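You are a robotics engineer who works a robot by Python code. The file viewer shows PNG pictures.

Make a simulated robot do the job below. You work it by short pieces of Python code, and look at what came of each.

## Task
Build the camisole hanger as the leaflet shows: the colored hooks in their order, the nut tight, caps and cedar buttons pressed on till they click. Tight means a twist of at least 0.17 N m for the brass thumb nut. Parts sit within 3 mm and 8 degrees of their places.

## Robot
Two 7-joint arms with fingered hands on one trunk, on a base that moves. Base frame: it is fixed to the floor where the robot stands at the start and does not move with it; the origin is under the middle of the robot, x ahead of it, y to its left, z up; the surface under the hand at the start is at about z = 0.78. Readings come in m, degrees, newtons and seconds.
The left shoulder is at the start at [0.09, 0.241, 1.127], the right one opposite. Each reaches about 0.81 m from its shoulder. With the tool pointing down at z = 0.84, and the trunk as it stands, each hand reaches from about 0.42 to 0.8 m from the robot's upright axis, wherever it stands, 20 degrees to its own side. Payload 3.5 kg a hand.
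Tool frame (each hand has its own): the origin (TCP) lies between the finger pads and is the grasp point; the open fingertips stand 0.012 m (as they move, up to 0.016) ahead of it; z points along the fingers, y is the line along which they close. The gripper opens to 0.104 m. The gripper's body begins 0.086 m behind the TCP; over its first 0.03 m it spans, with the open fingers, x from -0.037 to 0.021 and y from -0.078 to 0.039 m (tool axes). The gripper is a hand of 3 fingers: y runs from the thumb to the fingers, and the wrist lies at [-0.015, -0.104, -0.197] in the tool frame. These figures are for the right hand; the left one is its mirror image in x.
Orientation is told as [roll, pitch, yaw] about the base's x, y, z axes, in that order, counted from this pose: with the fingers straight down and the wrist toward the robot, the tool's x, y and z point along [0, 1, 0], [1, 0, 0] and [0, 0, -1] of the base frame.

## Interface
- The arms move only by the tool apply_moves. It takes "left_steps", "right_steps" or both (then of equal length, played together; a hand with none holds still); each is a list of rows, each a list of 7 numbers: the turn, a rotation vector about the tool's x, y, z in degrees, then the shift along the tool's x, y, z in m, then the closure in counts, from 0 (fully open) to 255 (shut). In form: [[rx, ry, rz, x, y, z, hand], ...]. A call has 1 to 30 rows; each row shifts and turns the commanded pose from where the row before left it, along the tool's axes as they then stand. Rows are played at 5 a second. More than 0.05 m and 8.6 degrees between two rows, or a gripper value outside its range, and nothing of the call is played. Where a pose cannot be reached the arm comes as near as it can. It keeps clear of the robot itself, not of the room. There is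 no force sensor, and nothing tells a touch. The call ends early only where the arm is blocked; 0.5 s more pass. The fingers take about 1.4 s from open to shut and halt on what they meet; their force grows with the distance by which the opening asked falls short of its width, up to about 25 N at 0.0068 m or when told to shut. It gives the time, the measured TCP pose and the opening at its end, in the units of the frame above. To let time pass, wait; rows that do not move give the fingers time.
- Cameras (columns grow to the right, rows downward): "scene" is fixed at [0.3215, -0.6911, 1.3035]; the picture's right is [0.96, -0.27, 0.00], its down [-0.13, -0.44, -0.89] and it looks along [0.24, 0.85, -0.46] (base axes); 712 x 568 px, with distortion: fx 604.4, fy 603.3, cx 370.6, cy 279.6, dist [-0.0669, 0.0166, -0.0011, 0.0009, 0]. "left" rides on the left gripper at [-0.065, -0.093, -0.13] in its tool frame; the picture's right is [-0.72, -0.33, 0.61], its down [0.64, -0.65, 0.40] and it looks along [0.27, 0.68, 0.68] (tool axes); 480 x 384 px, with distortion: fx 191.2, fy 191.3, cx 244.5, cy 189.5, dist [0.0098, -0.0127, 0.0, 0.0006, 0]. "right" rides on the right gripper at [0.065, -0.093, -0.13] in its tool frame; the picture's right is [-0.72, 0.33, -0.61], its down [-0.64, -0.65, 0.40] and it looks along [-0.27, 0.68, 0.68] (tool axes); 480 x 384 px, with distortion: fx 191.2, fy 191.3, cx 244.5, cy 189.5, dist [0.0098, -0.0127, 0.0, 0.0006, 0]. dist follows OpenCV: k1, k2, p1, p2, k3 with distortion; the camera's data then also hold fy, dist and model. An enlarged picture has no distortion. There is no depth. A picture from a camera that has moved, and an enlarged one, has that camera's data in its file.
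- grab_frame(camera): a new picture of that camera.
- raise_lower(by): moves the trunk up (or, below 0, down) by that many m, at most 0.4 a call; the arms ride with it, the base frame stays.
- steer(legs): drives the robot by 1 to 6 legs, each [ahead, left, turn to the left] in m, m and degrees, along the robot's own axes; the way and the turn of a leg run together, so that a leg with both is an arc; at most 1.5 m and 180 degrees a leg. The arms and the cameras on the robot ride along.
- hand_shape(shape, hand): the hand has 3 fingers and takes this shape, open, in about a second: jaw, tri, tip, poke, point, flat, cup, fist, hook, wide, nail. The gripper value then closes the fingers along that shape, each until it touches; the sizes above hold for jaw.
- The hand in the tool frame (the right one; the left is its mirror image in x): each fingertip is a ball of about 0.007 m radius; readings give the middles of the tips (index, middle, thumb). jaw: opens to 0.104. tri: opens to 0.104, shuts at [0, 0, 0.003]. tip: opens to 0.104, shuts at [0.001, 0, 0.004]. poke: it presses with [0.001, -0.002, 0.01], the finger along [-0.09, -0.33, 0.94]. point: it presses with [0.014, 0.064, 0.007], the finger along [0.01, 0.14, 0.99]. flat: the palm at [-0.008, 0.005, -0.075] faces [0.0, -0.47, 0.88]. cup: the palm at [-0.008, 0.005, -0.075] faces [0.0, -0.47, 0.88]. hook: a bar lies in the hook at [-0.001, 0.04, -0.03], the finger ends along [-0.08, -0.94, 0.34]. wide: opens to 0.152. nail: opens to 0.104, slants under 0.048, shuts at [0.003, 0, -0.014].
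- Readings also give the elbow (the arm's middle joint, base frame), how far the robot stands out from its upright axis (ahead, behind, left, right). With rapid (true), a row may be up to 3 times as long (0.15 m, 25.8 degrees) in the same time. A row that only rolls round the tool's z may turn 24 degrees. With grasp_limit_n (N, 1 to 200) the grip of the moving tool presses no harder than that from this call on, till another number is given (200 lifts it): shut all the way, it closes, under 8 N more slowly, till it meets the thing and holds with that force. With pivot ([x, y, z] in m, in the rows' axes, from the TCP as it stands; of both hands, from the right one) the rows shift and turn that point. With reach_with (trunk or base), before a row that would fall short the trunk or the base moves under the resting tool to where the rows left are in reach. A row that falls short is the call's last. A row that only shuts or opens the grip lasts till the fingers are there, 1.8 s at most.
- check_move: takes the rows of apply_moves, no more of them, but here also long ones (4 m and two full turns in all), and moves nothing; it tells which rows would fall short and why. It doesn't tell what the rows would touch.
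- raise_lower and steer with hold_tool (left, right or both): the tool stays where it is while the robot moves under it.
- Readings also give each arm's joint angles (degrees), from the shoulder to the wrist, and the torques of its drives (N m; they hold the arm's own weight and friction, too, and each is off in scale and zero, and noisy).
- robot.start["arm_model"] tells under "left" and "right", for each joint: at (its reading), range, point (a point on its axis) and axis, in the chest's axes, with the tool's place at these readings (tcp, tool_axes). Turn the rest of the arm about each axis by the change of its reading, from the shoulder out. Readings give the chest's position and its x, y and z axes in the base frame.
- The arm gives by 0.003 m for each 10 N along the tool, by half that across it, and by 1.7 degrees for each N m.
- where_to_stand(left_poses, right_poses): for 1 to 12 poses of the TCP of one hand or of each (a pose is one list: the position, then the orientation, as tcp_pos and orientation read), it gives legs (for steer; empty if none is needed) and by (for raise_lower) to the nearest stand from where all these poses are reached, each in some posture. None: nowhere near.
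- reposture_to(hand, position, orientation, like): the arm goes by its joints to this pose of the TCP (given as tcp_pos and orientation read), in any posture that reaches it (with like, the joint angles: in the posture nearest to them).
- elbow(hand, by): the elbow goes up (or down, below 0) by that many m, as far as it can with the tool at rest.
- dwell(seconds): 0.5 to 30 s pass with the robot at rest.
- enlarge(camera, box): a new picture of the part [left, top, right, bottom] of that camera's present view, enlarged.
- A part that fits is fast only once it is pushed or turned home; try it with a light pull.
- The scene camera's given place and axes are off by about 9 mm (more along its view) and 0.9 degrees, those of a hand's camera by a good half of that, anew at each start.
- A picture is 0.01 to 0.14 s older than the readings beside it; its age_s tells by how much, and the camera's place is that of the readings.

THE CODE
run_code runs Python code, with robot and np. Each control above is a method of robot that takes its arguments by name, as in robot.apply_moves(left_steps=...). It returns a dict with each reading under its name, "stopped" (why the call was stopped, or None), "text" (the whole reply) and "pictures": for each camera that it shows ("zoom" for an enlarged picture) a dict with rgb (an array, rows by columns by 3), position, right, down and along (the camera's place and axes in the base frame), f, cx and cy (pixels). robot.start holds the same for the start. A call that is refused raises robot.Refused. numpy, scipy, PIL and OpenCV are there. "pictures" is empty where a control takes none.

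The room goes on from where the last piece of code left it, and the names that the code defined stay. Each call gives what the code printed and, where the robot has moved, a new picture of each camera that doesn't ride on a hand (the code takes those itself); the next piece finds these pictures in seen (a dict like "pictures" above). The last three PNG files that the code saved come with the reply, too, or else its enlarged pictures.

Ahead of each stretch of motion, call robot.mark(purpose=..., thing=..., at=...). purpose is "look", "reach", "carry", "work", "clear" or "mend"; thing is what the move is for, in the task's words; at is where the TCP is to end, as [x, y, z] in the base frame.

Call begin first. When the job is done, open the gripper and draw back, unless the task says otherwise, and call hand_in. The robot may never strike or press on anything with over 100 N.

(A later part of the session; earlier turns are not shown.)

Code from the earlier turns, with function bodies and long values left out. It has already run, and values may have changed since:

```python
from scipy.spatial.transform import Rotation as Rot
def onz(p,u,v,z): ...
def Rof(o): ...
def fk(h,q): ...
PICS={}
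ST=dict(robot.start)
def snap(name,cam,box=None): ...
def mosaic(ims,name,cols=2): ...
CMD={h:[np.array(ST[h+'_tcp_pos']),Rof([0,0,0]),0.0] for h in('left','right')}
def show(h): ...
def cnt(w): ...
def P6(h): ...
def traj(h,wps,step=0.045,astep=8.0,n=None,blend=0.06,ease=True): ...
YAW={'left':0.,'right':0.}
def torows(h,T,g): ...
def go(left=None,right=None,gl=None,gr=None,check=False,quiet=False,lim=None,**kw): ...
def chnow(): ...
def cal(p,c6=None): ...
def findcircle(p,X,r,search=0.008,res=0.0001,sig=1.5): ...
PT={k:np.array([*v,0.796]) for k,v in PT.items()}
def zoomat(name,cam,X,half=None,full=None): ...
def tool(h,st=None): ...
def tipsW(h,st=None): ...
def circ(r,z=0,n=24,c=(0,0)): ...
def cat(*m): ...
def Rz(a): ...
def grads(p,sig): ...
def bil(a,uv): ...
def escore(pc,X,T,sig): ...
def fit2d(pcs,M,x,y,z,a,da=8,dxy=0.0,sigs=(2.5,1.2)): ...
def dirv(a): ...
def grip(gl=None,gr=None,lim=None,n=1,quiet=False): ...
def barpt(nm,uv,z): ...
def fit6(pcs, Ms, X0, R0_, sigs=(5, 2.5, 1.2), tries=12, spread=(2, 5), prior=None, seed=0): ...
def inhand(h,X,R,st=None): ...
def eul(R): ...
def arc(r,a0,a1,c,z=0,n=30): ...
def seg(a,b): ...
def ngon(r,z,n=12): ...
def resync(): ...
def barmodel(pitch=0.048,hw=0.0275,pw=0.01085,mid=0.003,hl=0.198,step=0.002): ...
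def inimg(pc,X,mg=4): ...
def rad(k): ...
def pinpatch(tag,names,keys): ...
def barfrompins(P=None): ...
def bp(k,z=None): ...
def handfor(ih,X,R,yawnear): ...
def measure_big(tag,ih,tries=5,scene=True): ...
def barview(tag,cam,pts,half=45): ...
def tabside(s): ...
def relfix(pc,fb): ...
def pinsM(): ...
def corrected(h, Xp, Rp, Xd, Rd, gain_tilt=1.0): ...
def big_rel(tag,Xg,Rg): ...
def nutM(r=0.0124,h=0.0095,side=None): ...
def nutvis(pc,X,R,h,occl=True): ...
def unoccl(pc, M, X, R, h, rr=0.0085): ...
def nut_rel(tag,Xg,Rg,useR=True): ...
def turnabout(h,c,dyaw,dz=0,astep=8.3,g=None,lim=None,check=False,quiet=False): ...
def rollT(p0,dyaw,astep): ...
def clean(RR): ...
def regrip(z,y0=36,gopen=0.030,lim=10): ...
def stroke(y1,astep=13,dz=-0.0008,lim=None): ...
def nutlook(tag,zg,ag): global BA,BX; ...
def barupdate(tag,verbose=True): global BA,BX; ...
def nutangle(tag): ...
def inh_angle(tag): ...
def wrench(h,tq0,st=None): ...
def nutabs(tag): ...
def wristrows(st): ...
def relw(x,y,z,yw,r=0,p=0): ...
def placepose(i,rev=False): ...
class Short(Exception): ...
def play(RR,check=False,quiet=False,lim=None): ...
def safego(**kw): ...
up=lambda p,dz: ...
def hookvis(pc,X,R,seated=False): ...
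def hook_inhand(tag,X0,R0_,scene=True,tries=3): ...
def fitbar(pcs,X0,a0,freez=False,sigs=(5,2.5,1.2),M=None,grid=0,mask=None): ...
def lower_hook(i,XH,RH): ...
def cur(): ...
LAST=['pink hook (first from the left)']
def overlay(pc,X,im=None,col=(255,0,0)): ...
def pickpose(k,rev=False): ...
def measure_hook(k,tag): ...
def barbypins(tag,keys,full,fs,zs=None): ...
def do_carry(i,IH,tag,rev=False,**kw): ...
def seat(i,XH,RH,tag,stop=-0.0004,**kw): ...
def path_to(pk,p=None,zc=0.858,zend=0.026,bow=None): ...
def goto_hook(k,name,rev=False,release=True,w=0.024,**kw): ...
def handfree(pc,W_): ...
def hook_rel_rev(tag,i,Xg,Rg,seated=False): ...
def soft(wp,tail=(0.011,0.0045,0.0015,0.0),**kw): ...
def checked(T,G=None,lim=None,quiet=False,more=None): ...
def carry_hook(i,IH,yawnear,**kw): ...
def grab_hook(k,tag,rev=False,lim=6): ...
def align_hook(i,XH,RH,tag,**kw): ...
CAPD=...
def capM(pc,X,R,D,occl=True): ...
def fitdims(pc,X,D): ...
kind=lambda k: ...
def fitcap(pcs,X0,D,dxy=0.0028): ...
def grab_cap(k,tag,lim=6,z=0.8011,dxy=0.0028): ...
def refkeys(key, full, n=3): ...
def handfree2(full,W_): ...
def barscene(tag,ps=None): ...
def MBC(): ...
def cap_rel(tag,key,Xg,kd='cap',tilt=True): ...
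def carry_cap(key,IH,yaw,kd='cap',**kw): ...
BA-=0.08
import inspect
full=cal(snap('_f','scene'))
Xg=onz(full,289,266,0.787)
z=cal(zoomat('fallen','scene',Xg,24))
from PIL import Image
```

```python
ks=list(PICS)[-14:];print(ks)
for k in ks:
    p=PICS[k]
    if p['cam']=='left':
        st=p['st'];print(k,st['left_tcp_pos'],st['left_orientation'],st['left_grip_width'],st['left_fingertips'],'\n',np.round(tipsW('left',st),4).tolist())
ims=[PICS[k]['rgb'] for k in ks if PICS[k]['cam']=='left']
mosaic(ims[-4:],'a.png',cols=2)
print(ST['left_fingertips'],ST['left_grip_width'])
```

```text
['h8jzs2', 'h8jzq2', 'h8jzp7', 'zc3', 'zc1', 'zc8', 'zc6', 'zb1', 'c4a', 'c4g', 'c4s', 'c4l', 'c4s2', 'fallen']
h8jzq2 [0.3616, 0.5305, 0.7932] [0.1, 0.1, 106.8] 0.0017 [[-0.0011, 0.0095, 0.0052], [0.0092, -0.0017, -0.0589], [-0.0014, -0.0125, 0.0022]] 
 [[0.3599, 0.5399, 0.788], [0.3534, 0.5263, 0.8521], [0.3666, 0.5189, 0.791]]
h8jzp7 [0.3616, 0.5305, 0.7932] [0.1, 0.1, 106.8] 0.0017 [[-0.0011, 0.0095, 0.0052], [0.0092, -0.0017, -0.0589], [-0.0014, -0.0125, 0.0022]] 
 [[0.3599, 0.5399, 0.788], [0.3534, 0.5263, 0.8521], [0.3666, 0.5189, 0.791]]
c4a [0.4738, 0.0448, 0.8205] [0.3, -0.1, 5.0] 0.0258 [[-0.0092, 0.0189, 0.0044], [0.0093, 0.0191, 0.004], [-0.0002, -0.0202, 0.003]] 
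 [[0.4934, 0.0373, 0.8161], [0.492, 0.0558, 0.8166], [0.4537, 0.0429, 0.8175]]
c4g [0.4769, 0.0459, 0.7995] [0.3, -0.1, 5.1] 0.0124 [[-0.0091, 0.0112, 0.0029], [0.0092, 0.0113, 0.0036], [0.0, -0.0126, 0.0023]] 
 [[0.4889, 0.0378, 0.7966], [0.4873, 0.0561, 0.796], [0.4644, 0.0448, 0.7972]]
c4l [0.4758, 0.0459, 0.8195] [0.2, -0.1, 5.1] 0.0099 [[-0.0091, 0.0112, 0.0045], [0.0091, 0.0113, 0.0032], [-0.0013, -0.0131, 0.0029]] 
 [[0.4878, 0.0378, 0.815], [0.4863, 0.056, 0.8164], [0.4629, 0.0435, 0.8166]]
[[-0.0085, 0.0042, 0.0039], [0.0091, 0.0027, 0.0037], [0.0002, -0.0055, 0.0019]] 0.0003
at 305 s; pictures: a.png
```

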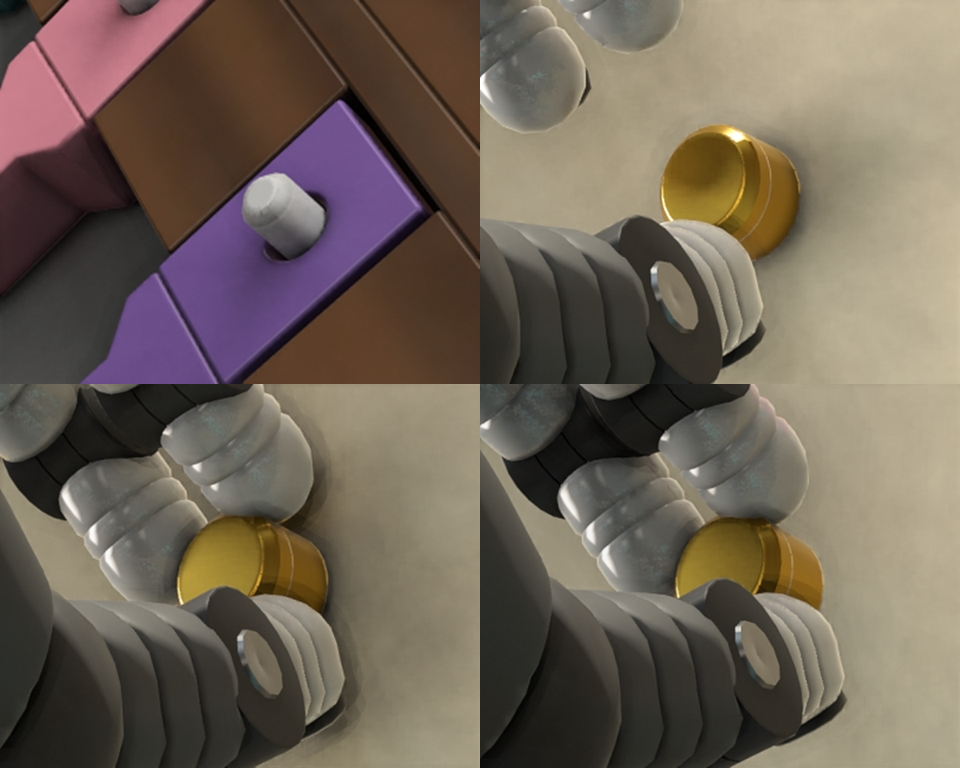

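```python
X0=Xg.copy();X0[2]=0.7922
z=cal(zoomat('fallen','scene',X0,20))
X1,s,Ms=fitcap([z],X0,CAPD['cap'],0.005);print(X1,s)
PT['c4']=X1
mosaic([overlay(z,Ms[0][0]+X1)],'a.png',cols=1)
print(PICS['c4l']['st']['left_joint angles'])
for yaw in (5,20,35):
    pk=np.r_[X1[:2],0.7930,0,0,yaw];p=cur()
    T=soft([[*p[:2],0.835,0,0,p[5]],[0.43,0.50,0.835,0,0,(p[5]+yaw)/2],[*pk[:2],0.835,0,0,yaw],up(pk,0.02)],tail=(0.008,0.003,0),blend=0.02)
    print(yaw,len(T),play({'left':torows('left',np.vstack([T,pk]),None)},check=True))
```

```text
[0.4401 0.3687 0.7922] 4.230792703539185
[101.8, 23.9, -113.4, 120.3, 43.3, -84.6, 116.3]
15 rows every row is in reach
5 14 True
15 rows every row is in reach
20 14 True
15 rows every row is in reach
35 14 True
at 305 s; pictures: scene, a.png
```

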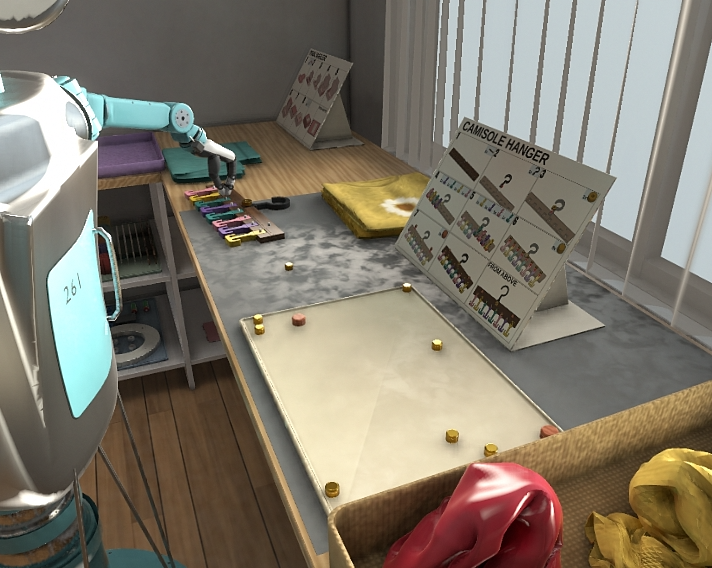

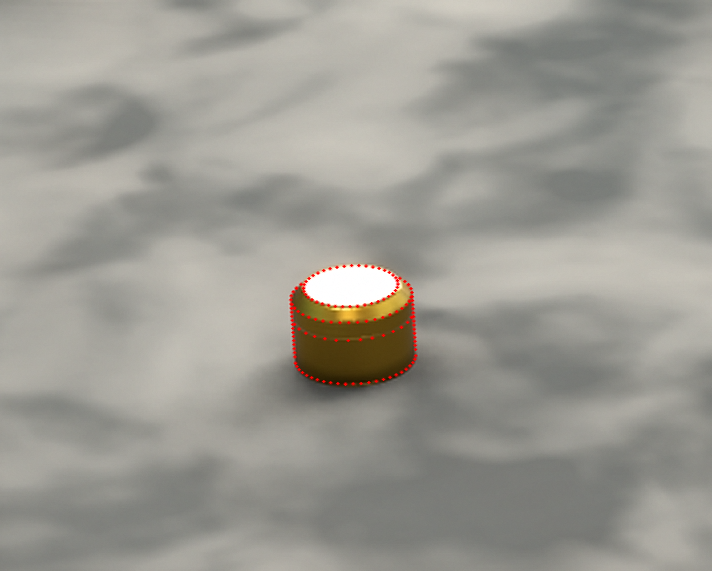

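```python
yaw=25;pk=np.r_[PT['c4'][:2],0.7930,0,0,yaw];p=cur()
robot.mark(purpose='mend',thing='dropped brass cap',at=[*map(float,pk[:3])])
T=soft([[*p[:2],0.835,0,0,p[5]],[0.42,0.50,0.835,0,0,(p[5]+yaw)/2],[*pk[:2],0.835,0,0,yaw],up(pk,0.02)],tail=(0.008,0.003,0),blend=0.02)
G=np.interp(np.arange(len(T)),[0,5],[235,cnt(0.025)])
checked(T,G,more=pk)
pc=cal(zoomat('c4b_a','left',PT['c4']-[0,0,0.004],32));X1,s,Ms=fitcap([pc],PT['c4'],CAPD['cap']);print((X1-PT['c4'])*1000,s)
mosaic([overlay(pc,Ms[0][0]+X1)],'a.png',cols=1)
```

```text
left t=307.6 [0.4405 0.367  0.8133] [-0.2, 0.1, 25.2] w 0.0229 | minus cmd mm [ 0.4 -1.7  0.3] cmd ori [ 0.  0. 25.] 
   q [110.0, 88.7, -127.2, 134.8, 29.6, -68.0, 94.7] elbow [0.1662, 0.5351, 1.1143] 
   tips [[-0.0101, 0.0188, 0.004], [0.0089, 0.0183, 0.0037], [0.0009, -0.0201, 0.0027]] tq [4.5, -1.32, 4.6, 0.27, -0.58, 0.2, 0.03]
[1.3998 0.0351 0.    ] 3.2873492342096973
at 308 s; pictures: scene, a.png
```

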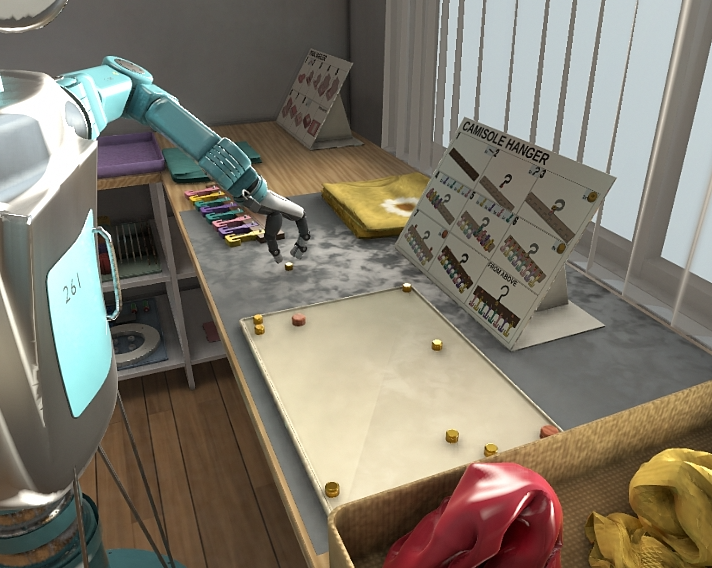

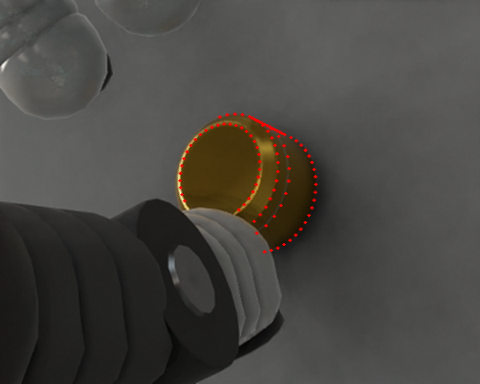

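```python
IH,ims=grab_cap('c4','c4r',lim=7,z=0.7925)
print(np.round(tipsW('left'),4))
ps=cal(zoomat('c4rs','scene',PT['c4'],20))
mosaic(ims+[ps['rgb']],'a.png',cols=2)
```

```text
c4 seen [1.4 0.  0. ] 3.28 track [ 0.4 -1.7  0.3]
left t=309.3 [0.4391 0.3687 0.7924] [-0.3, 0.1, 25.2] w 0.0084 | minus cmd mm [-1.2 -0.9 -0.1] cmd ori [ 0.  0. 25.] 
   q [106.9, 86.6, -128.6, 132.7, 25.9, -65.7, 98.4] elbow [0.1775, 0.5275, 1.1132] 
   tips [[-0.0079, 0.0106, 0.0049], [0.0089, 0.0118, 0.0039], [-0.0001, -0.0133, 0.003]] tq [4.34, 0.05, 3.57, 0.43, -0.19, -0.01, -0.09]
in hand [-1.3  1.3  0.2] 2.93
[[0.4521 0.366  0.7875]
 [0.446  0.3818 0.7884]
 [0.4271 0.3629 0.7894]]
at 309 s; pictures: scene, a.png
```

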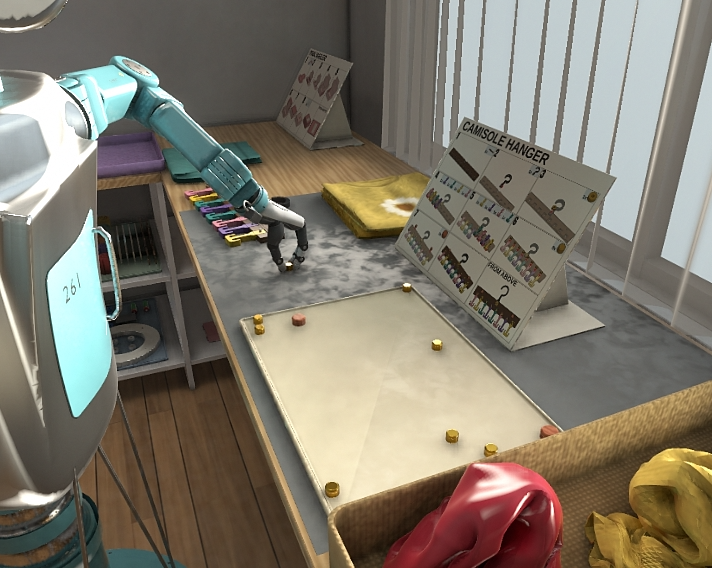

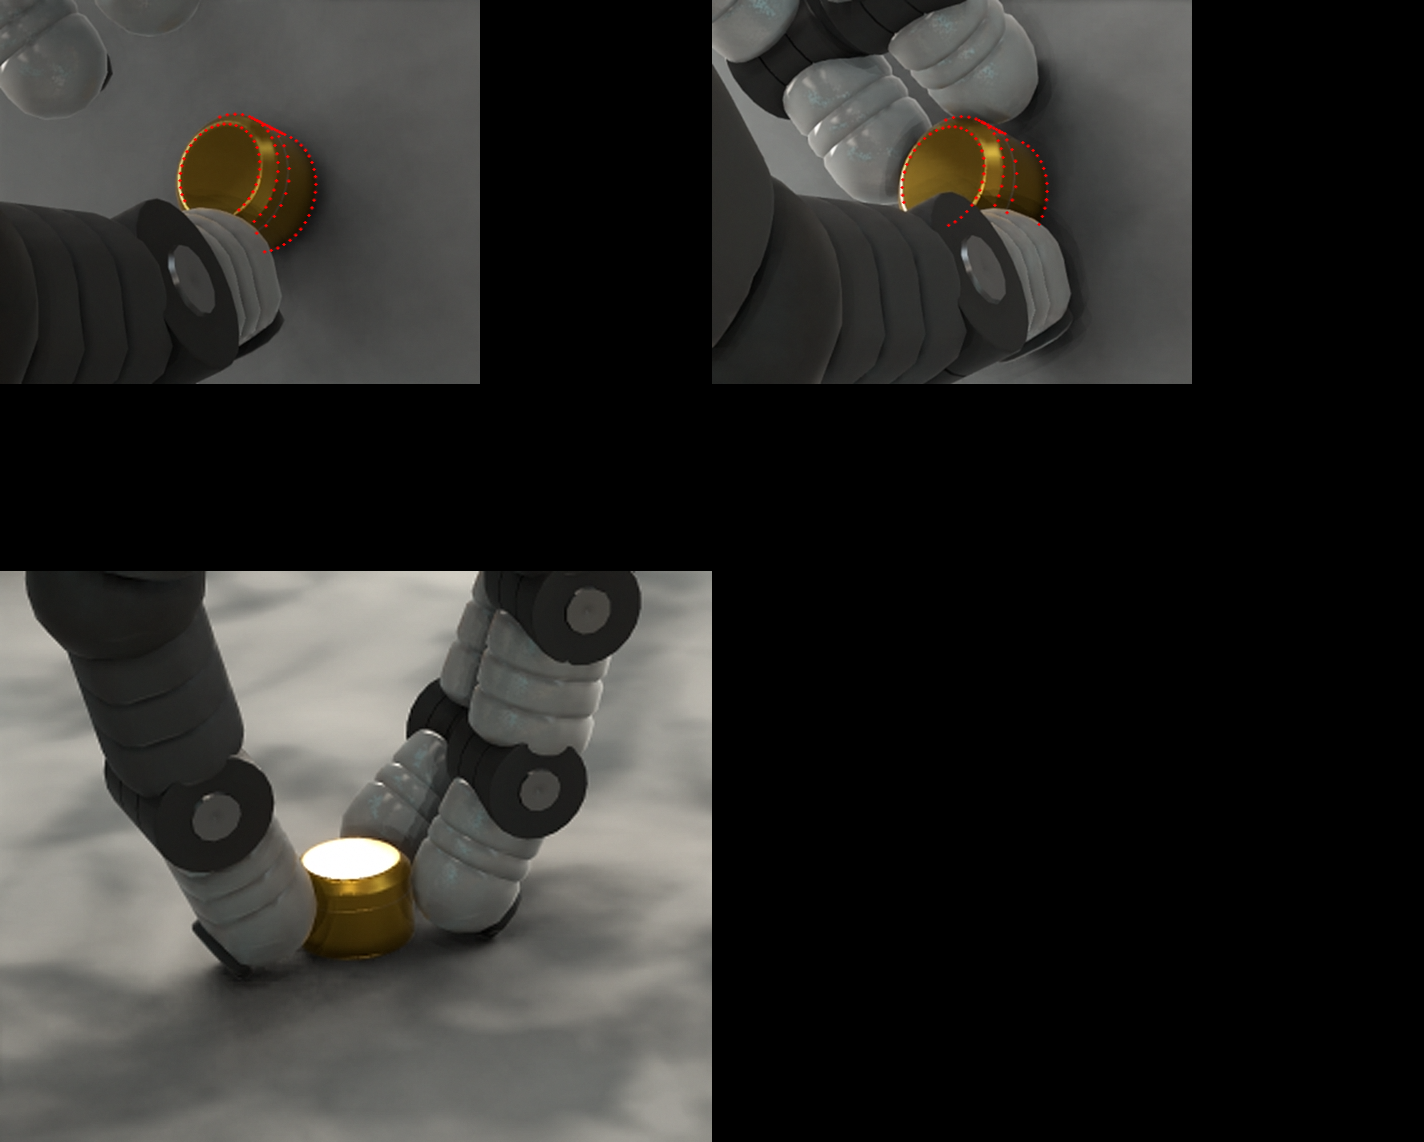

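```python
def held(kd='cap'):
    t=np.array(ST['left_fingertips']);return t[:2,1].mean()-t[2,1]>0.019
def carry_cap(key,IH,yaw,kd='cap',step=0.036,hov=0.0100,**kw):
    Xd=bp(key,CAPD[kd]['h']+hov);H=np.r_[Xd-Rof([0,0,yaw])@IH[0],0,0,yaw];kw.setdefault('zc',0.835)
    robot.mark(purpose='carry',thing=LAST[0],at=[*map(float,bp(key,0.012))])
    p=cur();T=soft(path_to(H,zend=0,**kw),tail=(0.007,0.0025,0.0),blend=0.015,step=step)
    checked(T,more=up(H,-0.012))
    if not held(): raise Short('nothing between the tips')
    pt,Rt=tool('left');return pt+Rt@IH[0]
Xg=carry_cap('p3',IH,35,bow=[[0.42,0.52]])
X2,R2,ims=cap_rel('p3a','p3',Xg)
mosaic(ims,'a.png',cols=2)
```

```text
left t=313.2 [0.3368 0.7716 0.8153] [0.1, -0.1, 35.0] w 0.0073 | minus cmd mm [-0.9  0.2 -0.1] cmd ori [ 0.  0. 35.] 
   q [106.8, 110.2, -116.3, 66.5, 102.0, -32.9, -7.8] elbow [0.0594, 0.5342, 1.1072] 
   tips [[-0.0093, 0.0087, 0.0044], [0.0095, 0.0112, 0.0036], [0.0002, -0.012, 0.0032]] tq [-0.85, -1.26, 5.23, -1.03, -0.01, 0.7, 0.03]
bar by scene [-0.2 -0.1  0. ] -0.17 3.17
pins ['p4', 'p5', 'p6'] shift [-0.1 -0.1 -0.2] res [0.01, 0.06, 0.06]
top to pin (b,a,z) mm [-1.8  1.8 19.3] bottom [-1.9  1.4  8.9] tilt [-2.3  0.4] 2.37
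at 313 s; pictures: scene, a.png
```

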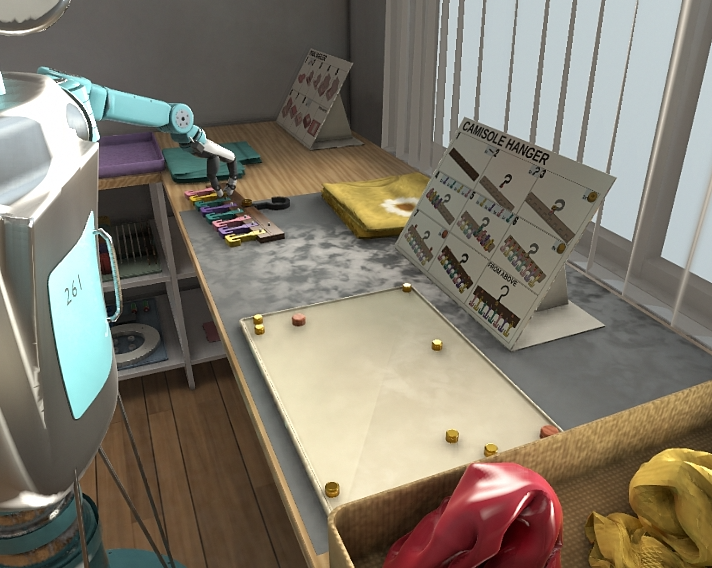

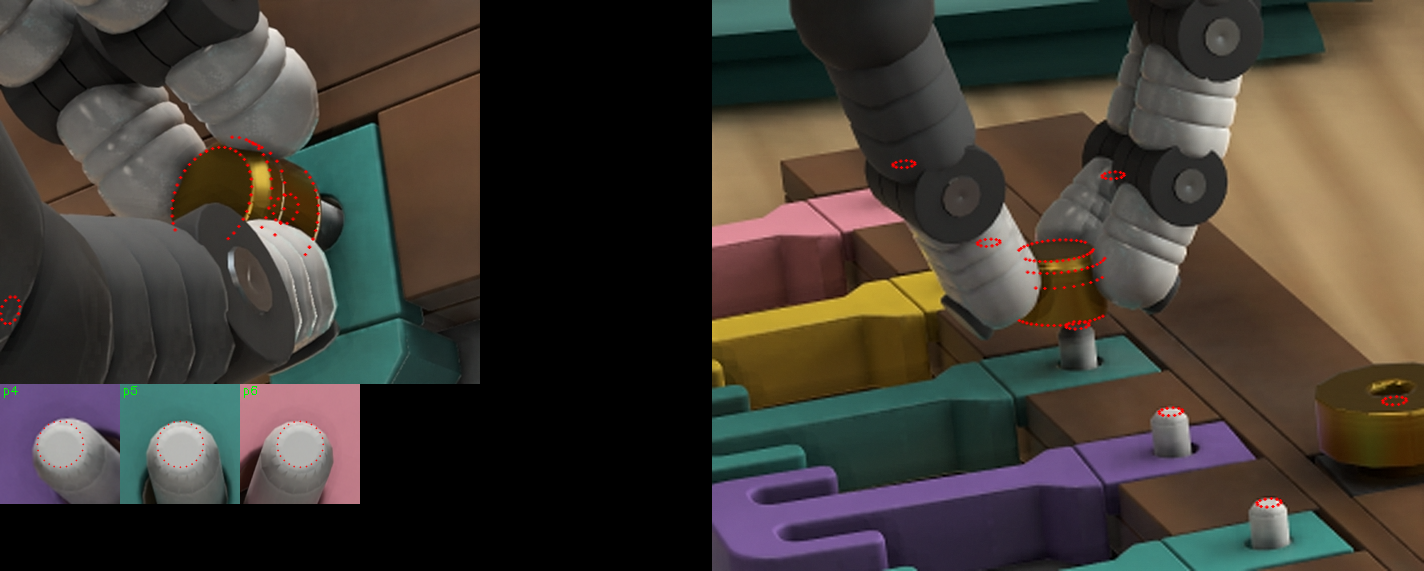

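```python
def cap_center(key,X2,R2,kd='cap',gain=0.8,zb=0.0078,gt=0.5):
    D=CAPD[kd];Xb=X2-R2@[0,0,D['h']];Xd=bp(key,zb);Xd[:2]=Xb[:2]+gain*(Xd[:2]-Xb[:2])
    ax=np.cross(R2[:,2],[0,0,1.]);Rd=Rot.from_rotvec(ax*gt).as_matrix()@R2
    w=corrected('left',Xb,R2,Xd,Rd);play({'left':torows('left',np.array([w]),None)},quiet=True)
    return Xd+[0,0,D['h']]
Xg=cap_center('p3',X2,R2)
X2,R2,ims=cap_rel('p3b','p3',Xg);show('left')
mosaic(ims,'a.png',cols=2)
```

```text
bar by scene [-0.2 -0.2  0. ] -0.17 3.15
pins ['p4', 'p5', 'p6'] shift [ 0.9  1.  -0.6] res [0.02, 0.05, 0.04]
top to pin (b,a,z) mm [-0.3  0.  18.2] bottom [-0.6  0.3  7.8] tilt [0.9 2.3] 3.25
left t=313.8 [0.3385 0.77   0.8132] [0.7, -0.8, 35.0] w 0.008 | minus cmd mm [-1.  -0.5 -1.1] cmd ori [ 0.8 -0.8 35. ] 
   q [105.8, 110.4, -116.2, 68.0, 100.2, -31.1, -5.7] elbow [0.0519, 0.5316, 1.1036] 
   tips [[-0.0093, 0.0087, 0.0044], [0.0095, 0.0112, 0.0036], [-0.0006, -0.0117, 0.0031]] tq [-0.01, -0.53, 5.23, -1.43, 0.09, 0.61, -0.03]
at 314 s; pictures: scene, a.png
```

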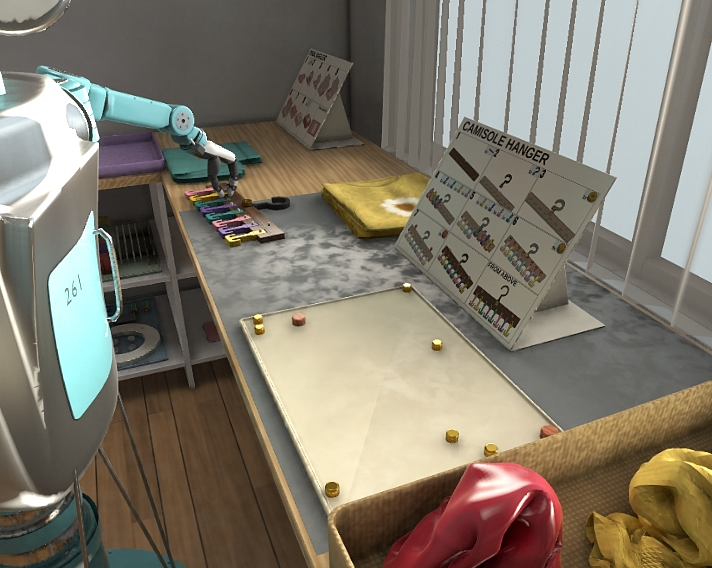

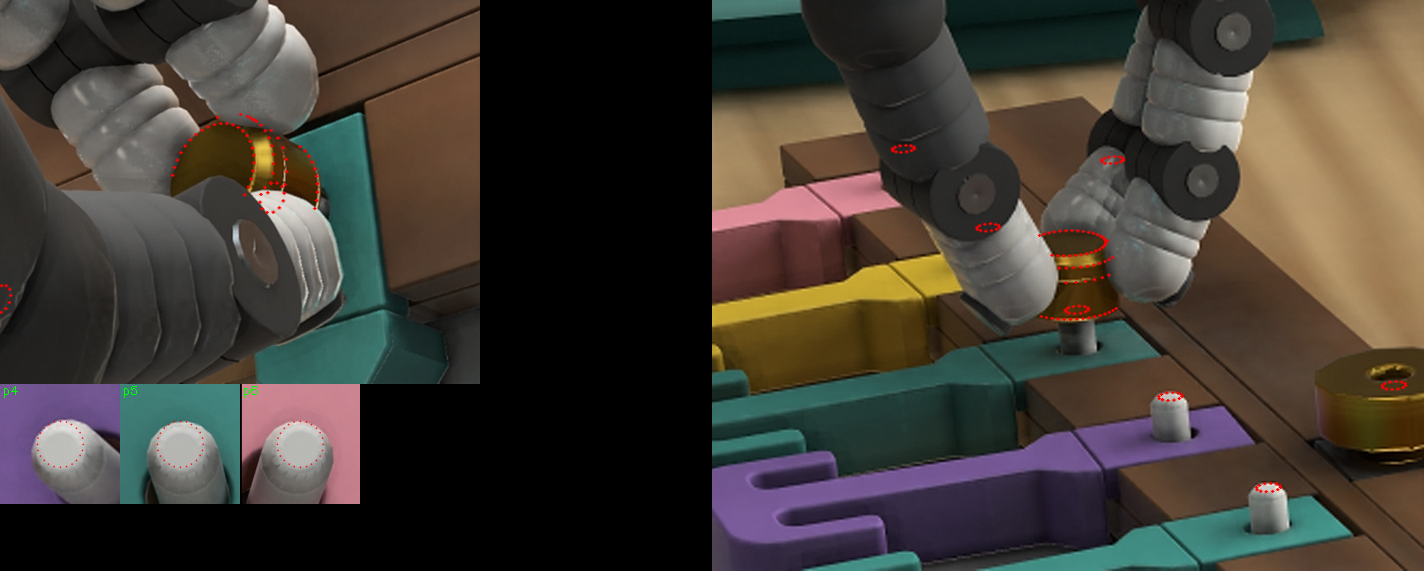

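```python
def cap_down(key,X2,R2,kd='cap',over=0.001,gain=0.5):
    D=CAPD[kd];Xb=X2-R2@[0,0,D['h']];d=bp(key,0)-Xb;p=cur();p[:2]+=gain*d[:2];L=-d[2]+over
    T=np.array([up(p,-L*f) for f in (0.2,0.42,0.66,0.88,1.0)])
    play({'left':torows('left',T,None)})
    return bp(key,D['h']+0.001)
tq0=np.array(ST['left_joint torques'])
Xg=cap_down('p3',X2,R2)
X2,R2,ims=cap_rel('p3c','p3',Xg)
mosaic(ims,'a.png',cols=2)
```

```text
left t=315.5 [0.3395 0.77   0.808 ] [0.9, -0.9, 35.1] w 0.0078 | minus cmd mm [-0.4 -0.4  2.4] cmd ori [ 0.8 -0.8 35. ] 
   q [106.2, 109.6, -118.2, 67.2, 101.0, -29.7, -5.9] elbow [0.0614, 0.5341, 1.1009] 
   tips [[-0.0093, 0.0087, 0.0044], [0.0095, 0.0112, 0.0036], [0.0005, -0.013, 0.0033]] tq [-1.08, -1.2, 4.05, -1.22, -0.09, 0.46, -0.04]
bar by scene [-0.2 -0.2  0. ] -0.17 3.12
pins ['p4', 'p5', 'p6'] shift [-0.1 -0.8  1.2] res [0.06, 0.07, 0.0]
top to pin (b,a,z) mm [-0.1  0.4 12.3] bottom [-0.1  0.5  1.8] tilt [0.7 0.2] 3.24
at 315 s; pictures: scene, a.png
```

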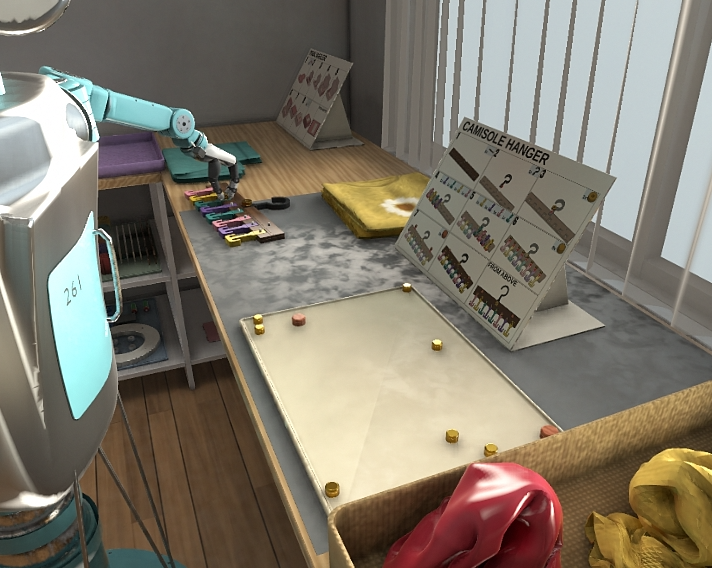

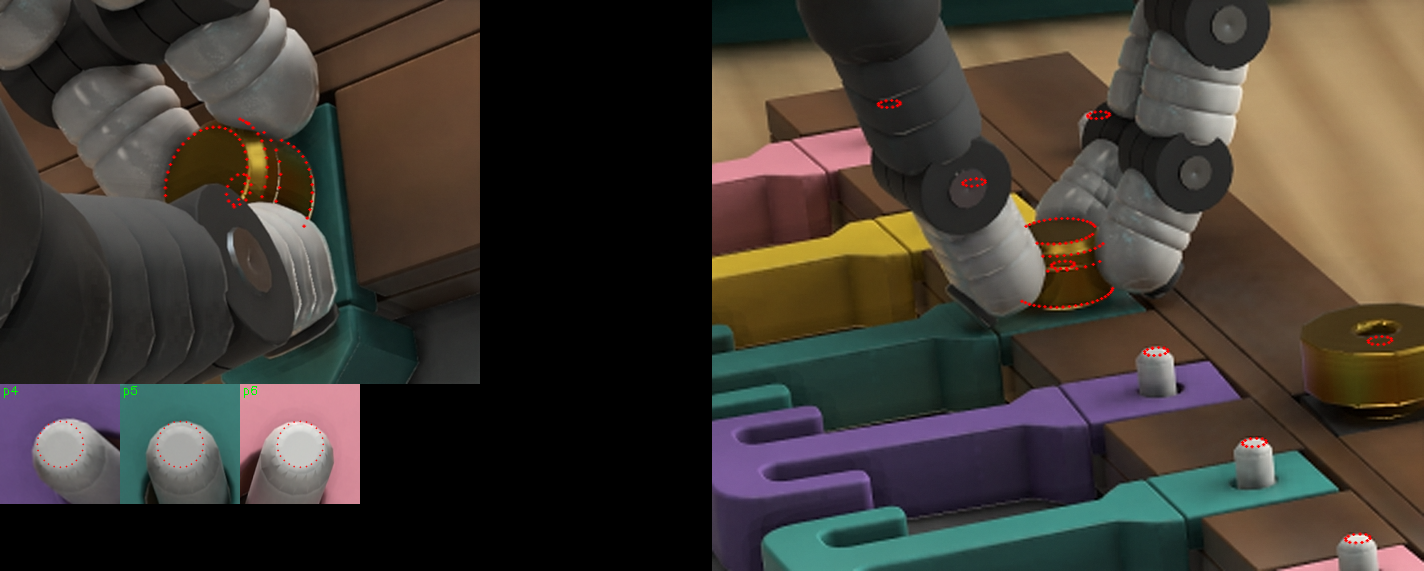

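```python
robot.mark(purpose='work',thing='press brass cap home (third hook)',at=[*map(float,bp('p3',0.0105))])
p=cur()
play({'left':torows('left',np.array([p,up(p,-0.002),up(p,-0.004),up(p,-0.006),up(p,-0.006)]),None)},lim=18)
X2,R2,ims=cap_rel('p3d','p3',bp('p3',0.011))
mosaic(ims,'a.png',cols=2)
```

```text
left t=316.5 [0.3409 0.7695 0.8072] [0.8, -1.0, 35.1] w 0.0078 | minus cmd mm [ 1.  -0.9  7.6] cmd ori [ 0.8 -0.8 35. ] 
   q [106.6, 109.1, -119.0, 66.5, 101.8, -29.5, -6.3] elbow [0.0609, 0.5382, 1.1027] 
   tips [[-0.0078, 0.0077, 0.0045], [0.0103, 0.0096, 0.0026], [0.0012, -0.0118, 0.0032]] tq [-1.95, -2.23, 1.87, -1.36, -0.25, 0.32, -0.06]
bar by scene [-0.  -0.1  0. ] -0.18 3.11
pins ['p4', 'p5', 'p6'] shift [-0.8  0.5 -0.1] res [0.03, 0.08, 0.05]
top to pin (b,a,z) mm [ 0.3  0.3 12.2] bottom [0.2 0.3 1.7] tilt [-0.1  0.4] 2.7
at 317 s; pictures: scene, a.png
```

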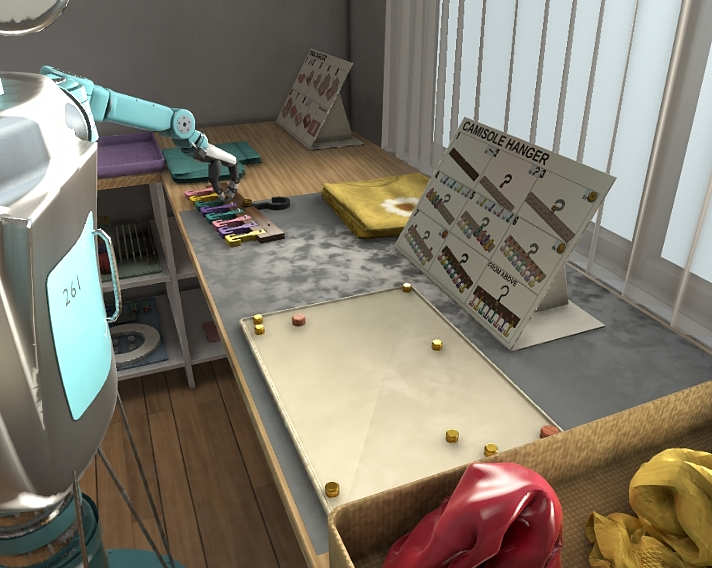

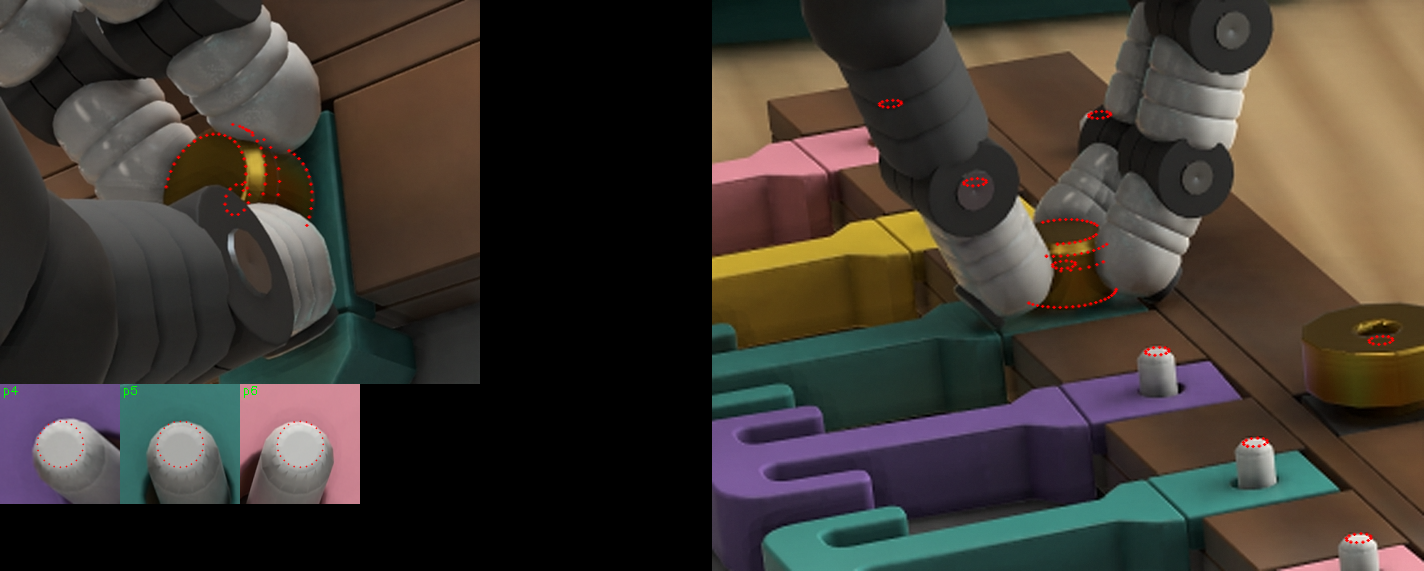

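```python
def Jv(h='left',st=None):
    st=st or ST;q=np.array(st[h+'_joint angles'],float);ch=chnow();x0=ch[1]@fk(h,q)[0];J=[]
    for i in range(7):
        d=q.copy();d[i]+=0.1;J.append((ch[1]@fk(h,d)[0]-x0)/np.radians(0.1))
    return np.array(J).T
J=Jv();print(np.round(J,3))
for tq in ([-1.08,-1.2,4.05,-1.22,-0.09,0.46,-0.04],ST['left_joint torques']):
    dt=np.array(tq)-np.array([-0.43,-0.9,5.23,-1.23,0.04,0.65,0.0])
    print(np.round(np.linalg.lstsq(J.T,dt,rcond=None)[0],1),'z only',np.round(J[2]@dt/(J[2]@J[2]),1))
```

```text
[[ 0.319 -0.535  0.294  0.253  0.094  0.147  0.03 ]
 [-0.028  0.201  0.084 -0.371 -0.104  0.131 -0.022]
 [ 0.184 -0.05   0.354 -0.057  0.018  0.106  0.009]]
[ 1.5  1.7 -5.2] z only -3.1
[  6.    6.4 -16.4] z only -8.1
at 317 s; pictures: none, as the robot has not moved
```

```python
p=cur()
play({'left':torows('left',np.array([up(p,-0.002),up(p,-0.004),up(p,-0.005)]),None)},lim=24)
X2,R2,ims=cap_rel('p3e','p3',bp('p3',0.011))
J=Jv();dt=np.array(ST['left_joint torques'])-np.array([-0.43,-0.9,5.23,-1.23,0.04,0.65,0.0]);print(np.round(np.linalg.lstsq(J.T,dt,rcond=None)[0],1))
mosaic(ims,'a.png',cols=2)
```

```text
left t=317.4 [0.3408 0.7693 0.8041] [0.8, -1.0, 35.1] w 0.0063 | minus cmd mm [ 0.9 -1.1  9.5] cmd ori [ 0.8 -0.8 35. ] 
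   q [106.7, 108.9, -119.5, 66.3, 102.2, -29.2, -6.4] elbow [0.0636, 0.5337, 1.102] 
   tips [[-0.008, 0.0075, 0.0029], [0.0106, 0.0106, 0.0041], [0.0013, -0.0113, 0.0021]] tq [-2.74, -2.51, -1.79, -0.84, -0.24, -0.18, -0.14]
bar by scene [ 0.  -0.1  0. ] -0.18 3.14
pins ['p4', 'p5', 'p6'] shift [ 0.1 -0.5  0.4] res [0.08, 0.12, 0.05]
top to pin (b,a,z) mm [ 0.2  0.2 12.2] bottom [ 0.4 -0.3  1.7] tilt [-1.9 -2. ] 2.26
[  9.2   9.1 -29.2]
at 317 s; pictures: scene, a.png
```

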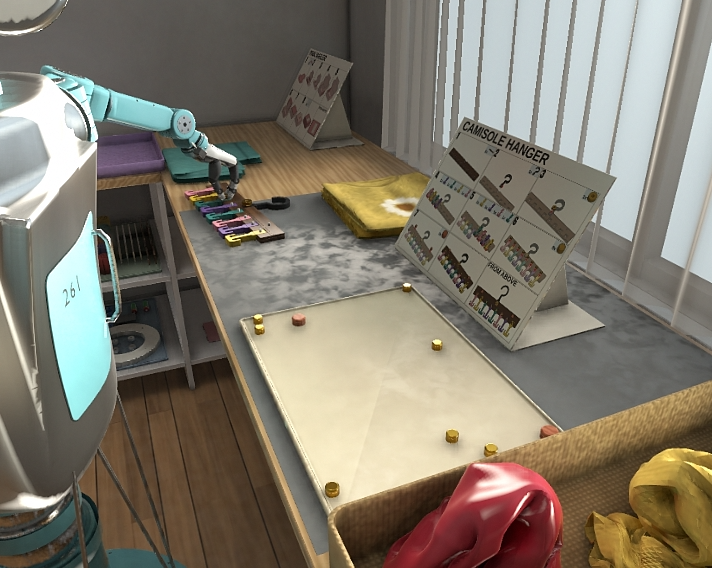

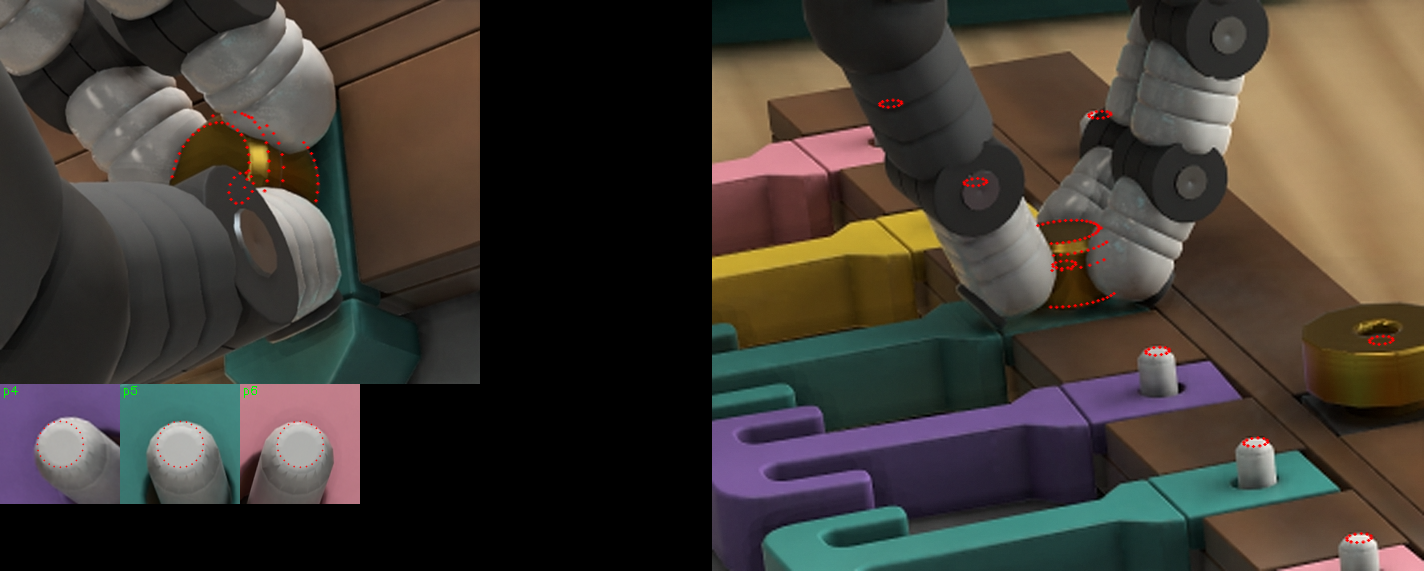

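```python
def force(t0):
    J=Jv();dt=np.array(ST['left_joint torques'])-np.array(t0);return np.round(np.linalg.lstsq(J.T,dt,rcond=None)[0],1)
p=cur();X=bp('p3',0.0122);p[3:5]=0
q=p.copy();q[2]=0.8065
h=p.copy();h[2]=X[2]+0.0155
T=np.array([q,q,up(q,0.004),up(h,-0.003),h,h,h]);o=cnt(0.021);G=[255,o,o,o,o,235,255]
play({'left':torows('left',T,G)},lim=24)
tq0=ST['left_joint torques']
print(np.round((tipsW('left')-bp('p3',0.0122))@Rz(BA)*1000,1))
X2,R2,ims=cap_rel('p3f','p3',bp('p3',0.012))
mosaic(ims,'a.png',cols=2)
```

```text
left t=321.5 [0.3398 0.7702 0.82  ] [0.2, -0.2, 35.2] w 0.0 | minus cmd mm [-0.1 -0.2 -2.4] cmd ori [ 0.  0. 35.] 
   q [105.1, 110.1, -114.0, 67.4, 100.6, -33.5, -6.0] elbow [0.0544, 0.5328, 1.1078] 
   tips [[-0.0088, 0.0027, 0.0038], [0.0108, -0.002, 0.0004], [0.0006, 0.0011, 0.001]] tq [-0.19, -0.71, 5.25, -1.31, 0.0, 0.67, -0.01]
[[ 5.6 -8.3  9.3]
 [-5.5  8.6 12.7]
 [ 0.9  0.  12.1]]
bar by scene [0.1 0.1 0. ] -0.2 3.39
pins ['p4', 'p5', 'p6'] shift [ 0.2 -0.2 -0. ] res [0.04, 0.06, 0.09]
top to pin (b,a,z) mm [-0.8  0.  12.5] bottom [-0.7  0.1  2. ] tilt [0.4 0. ] 3.1
at 322 s; pictures: scene, a.png
```

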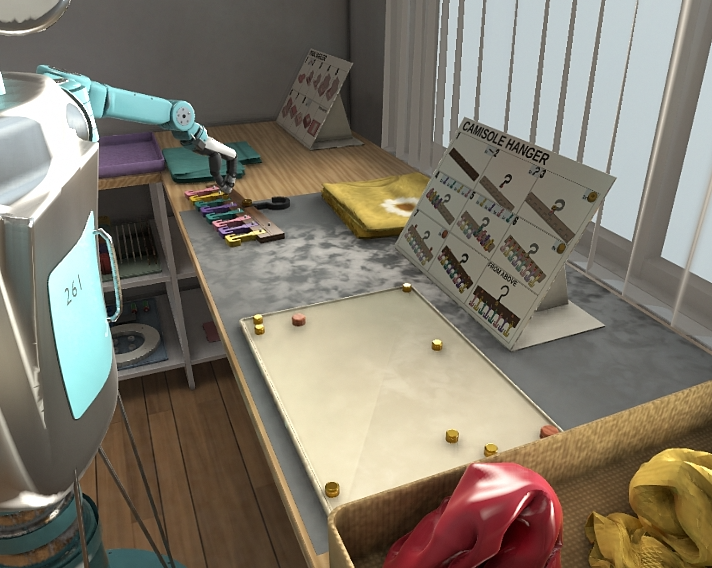

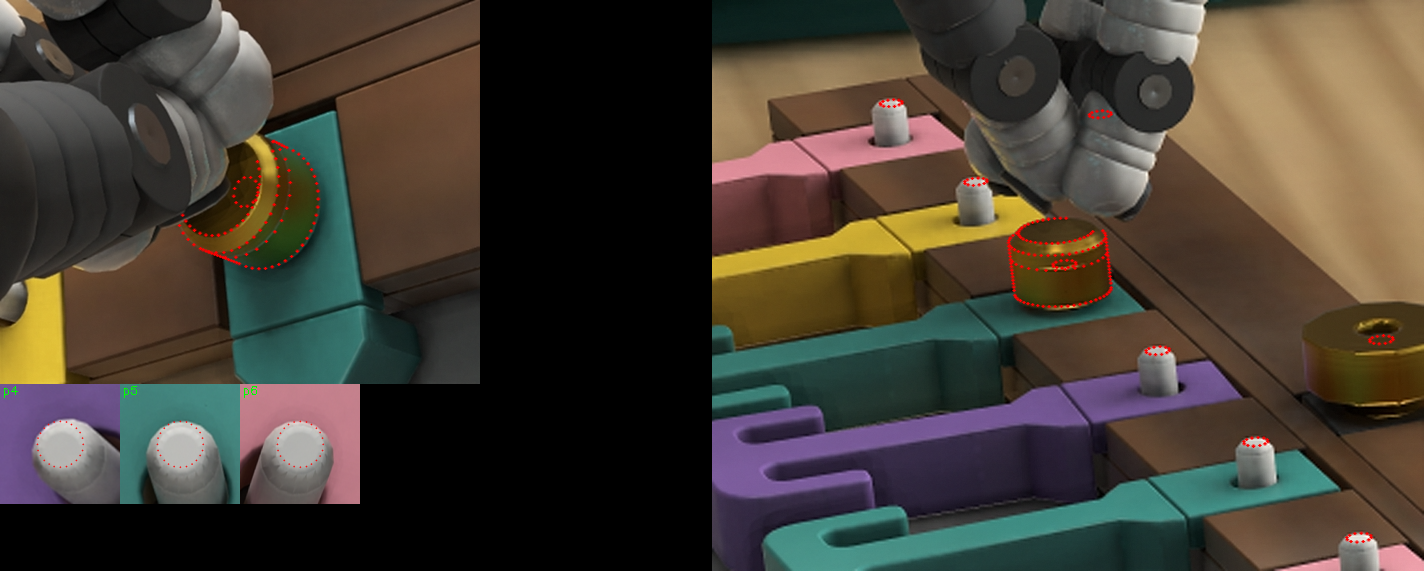

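```python
p=cur();p[:3]+=Rz(BA)@[0.0005,-0.001,0]
T=np.array([np.r_[p[:2],z,p[3:]] for z in (0.818,0.814,0.810,0.806,0.803)])
play({'left':torows('left',T,None)})
print(force(tq0));print(np.round((tipsW('left')-bp('p3',0.0122))@Rz(BA)*1000,1))
X2,R2,ims=cap_rel('p3g','p3',bp('p3',0.0115))
mosaic(ims,'a.png',cols=2)
```

```text
clock: 322.8
left_tcp_pos: [0.3421, 0.7686, 0.8153]
left_orientation: [-0.1, -0.7, 35.4]
left_grip_width: 0.0
left_shape: tri
left_fingertips: [[-0.0103, 0.0025, 0.0036], [0.01, -0.0029, 0.001], [-0.0002, 0.0021, 0.0002]]
left_joint angles: [106.1, 109.2, -117.2, 66.3, 102.7, -31.1, -7.0]
left_joint torques: [-2.71, -2.37, -1.94, -0.4, -0.18, -0.79, -0.2]
left_elbow: [0.0615, 0.5351, 1.1047]
right_tcp_pos: [0.1164, -0.4192, 0.6005]
right_orientation: [0.6, 0.0, -15.1]
right_grip_width: 0.0394
right_shape: jaw
right_fingertips: [[0.0061, 0.0273, 0.0044], [-0.011, 0.027, 0.0046], [0.0009, -0.0286, 0.0026]]
right_joint angles: [30.2, 79.4, -119.1, 112.7, -54.6, -60.5, 146.3]
right_joint torques: [-0.08, 9.87, -0.57, 0.06, 0.2, -0.35, 0.1]
right_elbow: [0.0559, -0.5356, 1.0426]
left joints allow a turn about the tool's z of: [0.0, 0.0]
trunk travel left (down, up): [-0.225, 0.529]
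robot x, y, heading: [-0.0012, 0.0053, -4.7]
stands out: [0.317, 0.24, 0.834, 0.602]
chest position: [0.0674, -0.0044, 1.1288]
chest axes: [[0.9768, -0.0846, -0.1966], [0.0869, 0.9962, 0.0028], [0.1956, -0.0198, 0.9805]]
Traceback (most recent call last):
  File "code110", line 3, in <module>
    play({'left':torows('left',T,None)})
    ~~~~^^^^^^^^^^^^^^^^^^^^^^^^^^^^^^^^
  File "code62", line 18, in play
    print(r['text']);resync();raise Short()
                              ^^^^^^^^^^^^^
Short
at 323 s; pictures: scene
```

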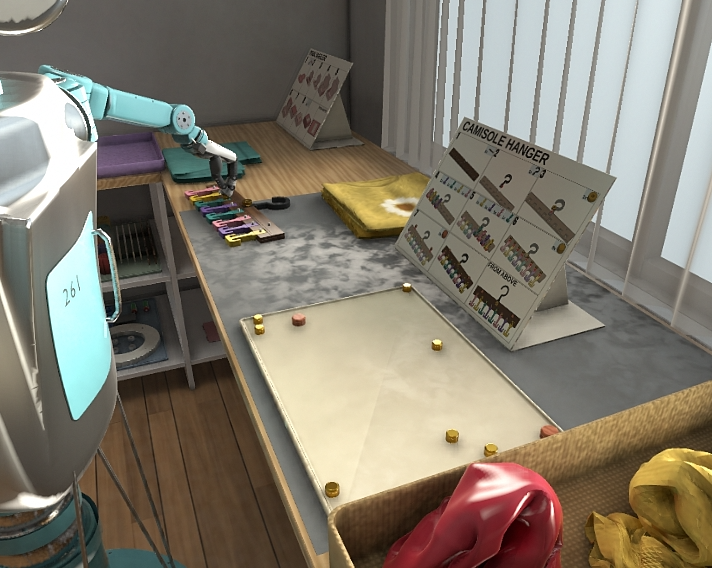

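```python
CMD['left']=[T[-1][:3].copy(),Rof(T[-1][3:]),255.];YAW['left']=T[-1][5]
src=inspect.getsource(play).replace('def play(RR,check=False,quiet=False,lim=None):','def play(RR,check=False,quiet=False,lim=None,tol=0.012):').replace('>0.012 or','>tol or')
exec(src)
print(force(tq0));print(np.round((tipsW('left')-bp('p3',0.0122))@Rz(BA)*1000,1))
X2,R2,ims=cap_rel('p3g','p3',bp('p3',0.0115))
mosaic(ims,'a.png',cols=2)
```

```text
[  7.4   5.6 -27. ]
[[  7.7 -11.9   4.8]
 [ -4.3   5.3   7.3]
 [  3.9  -2.6   8.2]]
bar by scene [0.2 0.1 0. ] -0.19 3.33
pins ['p4', 'p5', 'p6'] shift [-0.3 -0.2 -0.7] res [0.03, 0.05, 0.08]
top to pin (b,a,z) mm [ 0.5 -0.1 11.1] bottom [-0.4  0.4  0.6] tilt [1.3 5.2] 2.45
at 323 s; pictures: a.png
```

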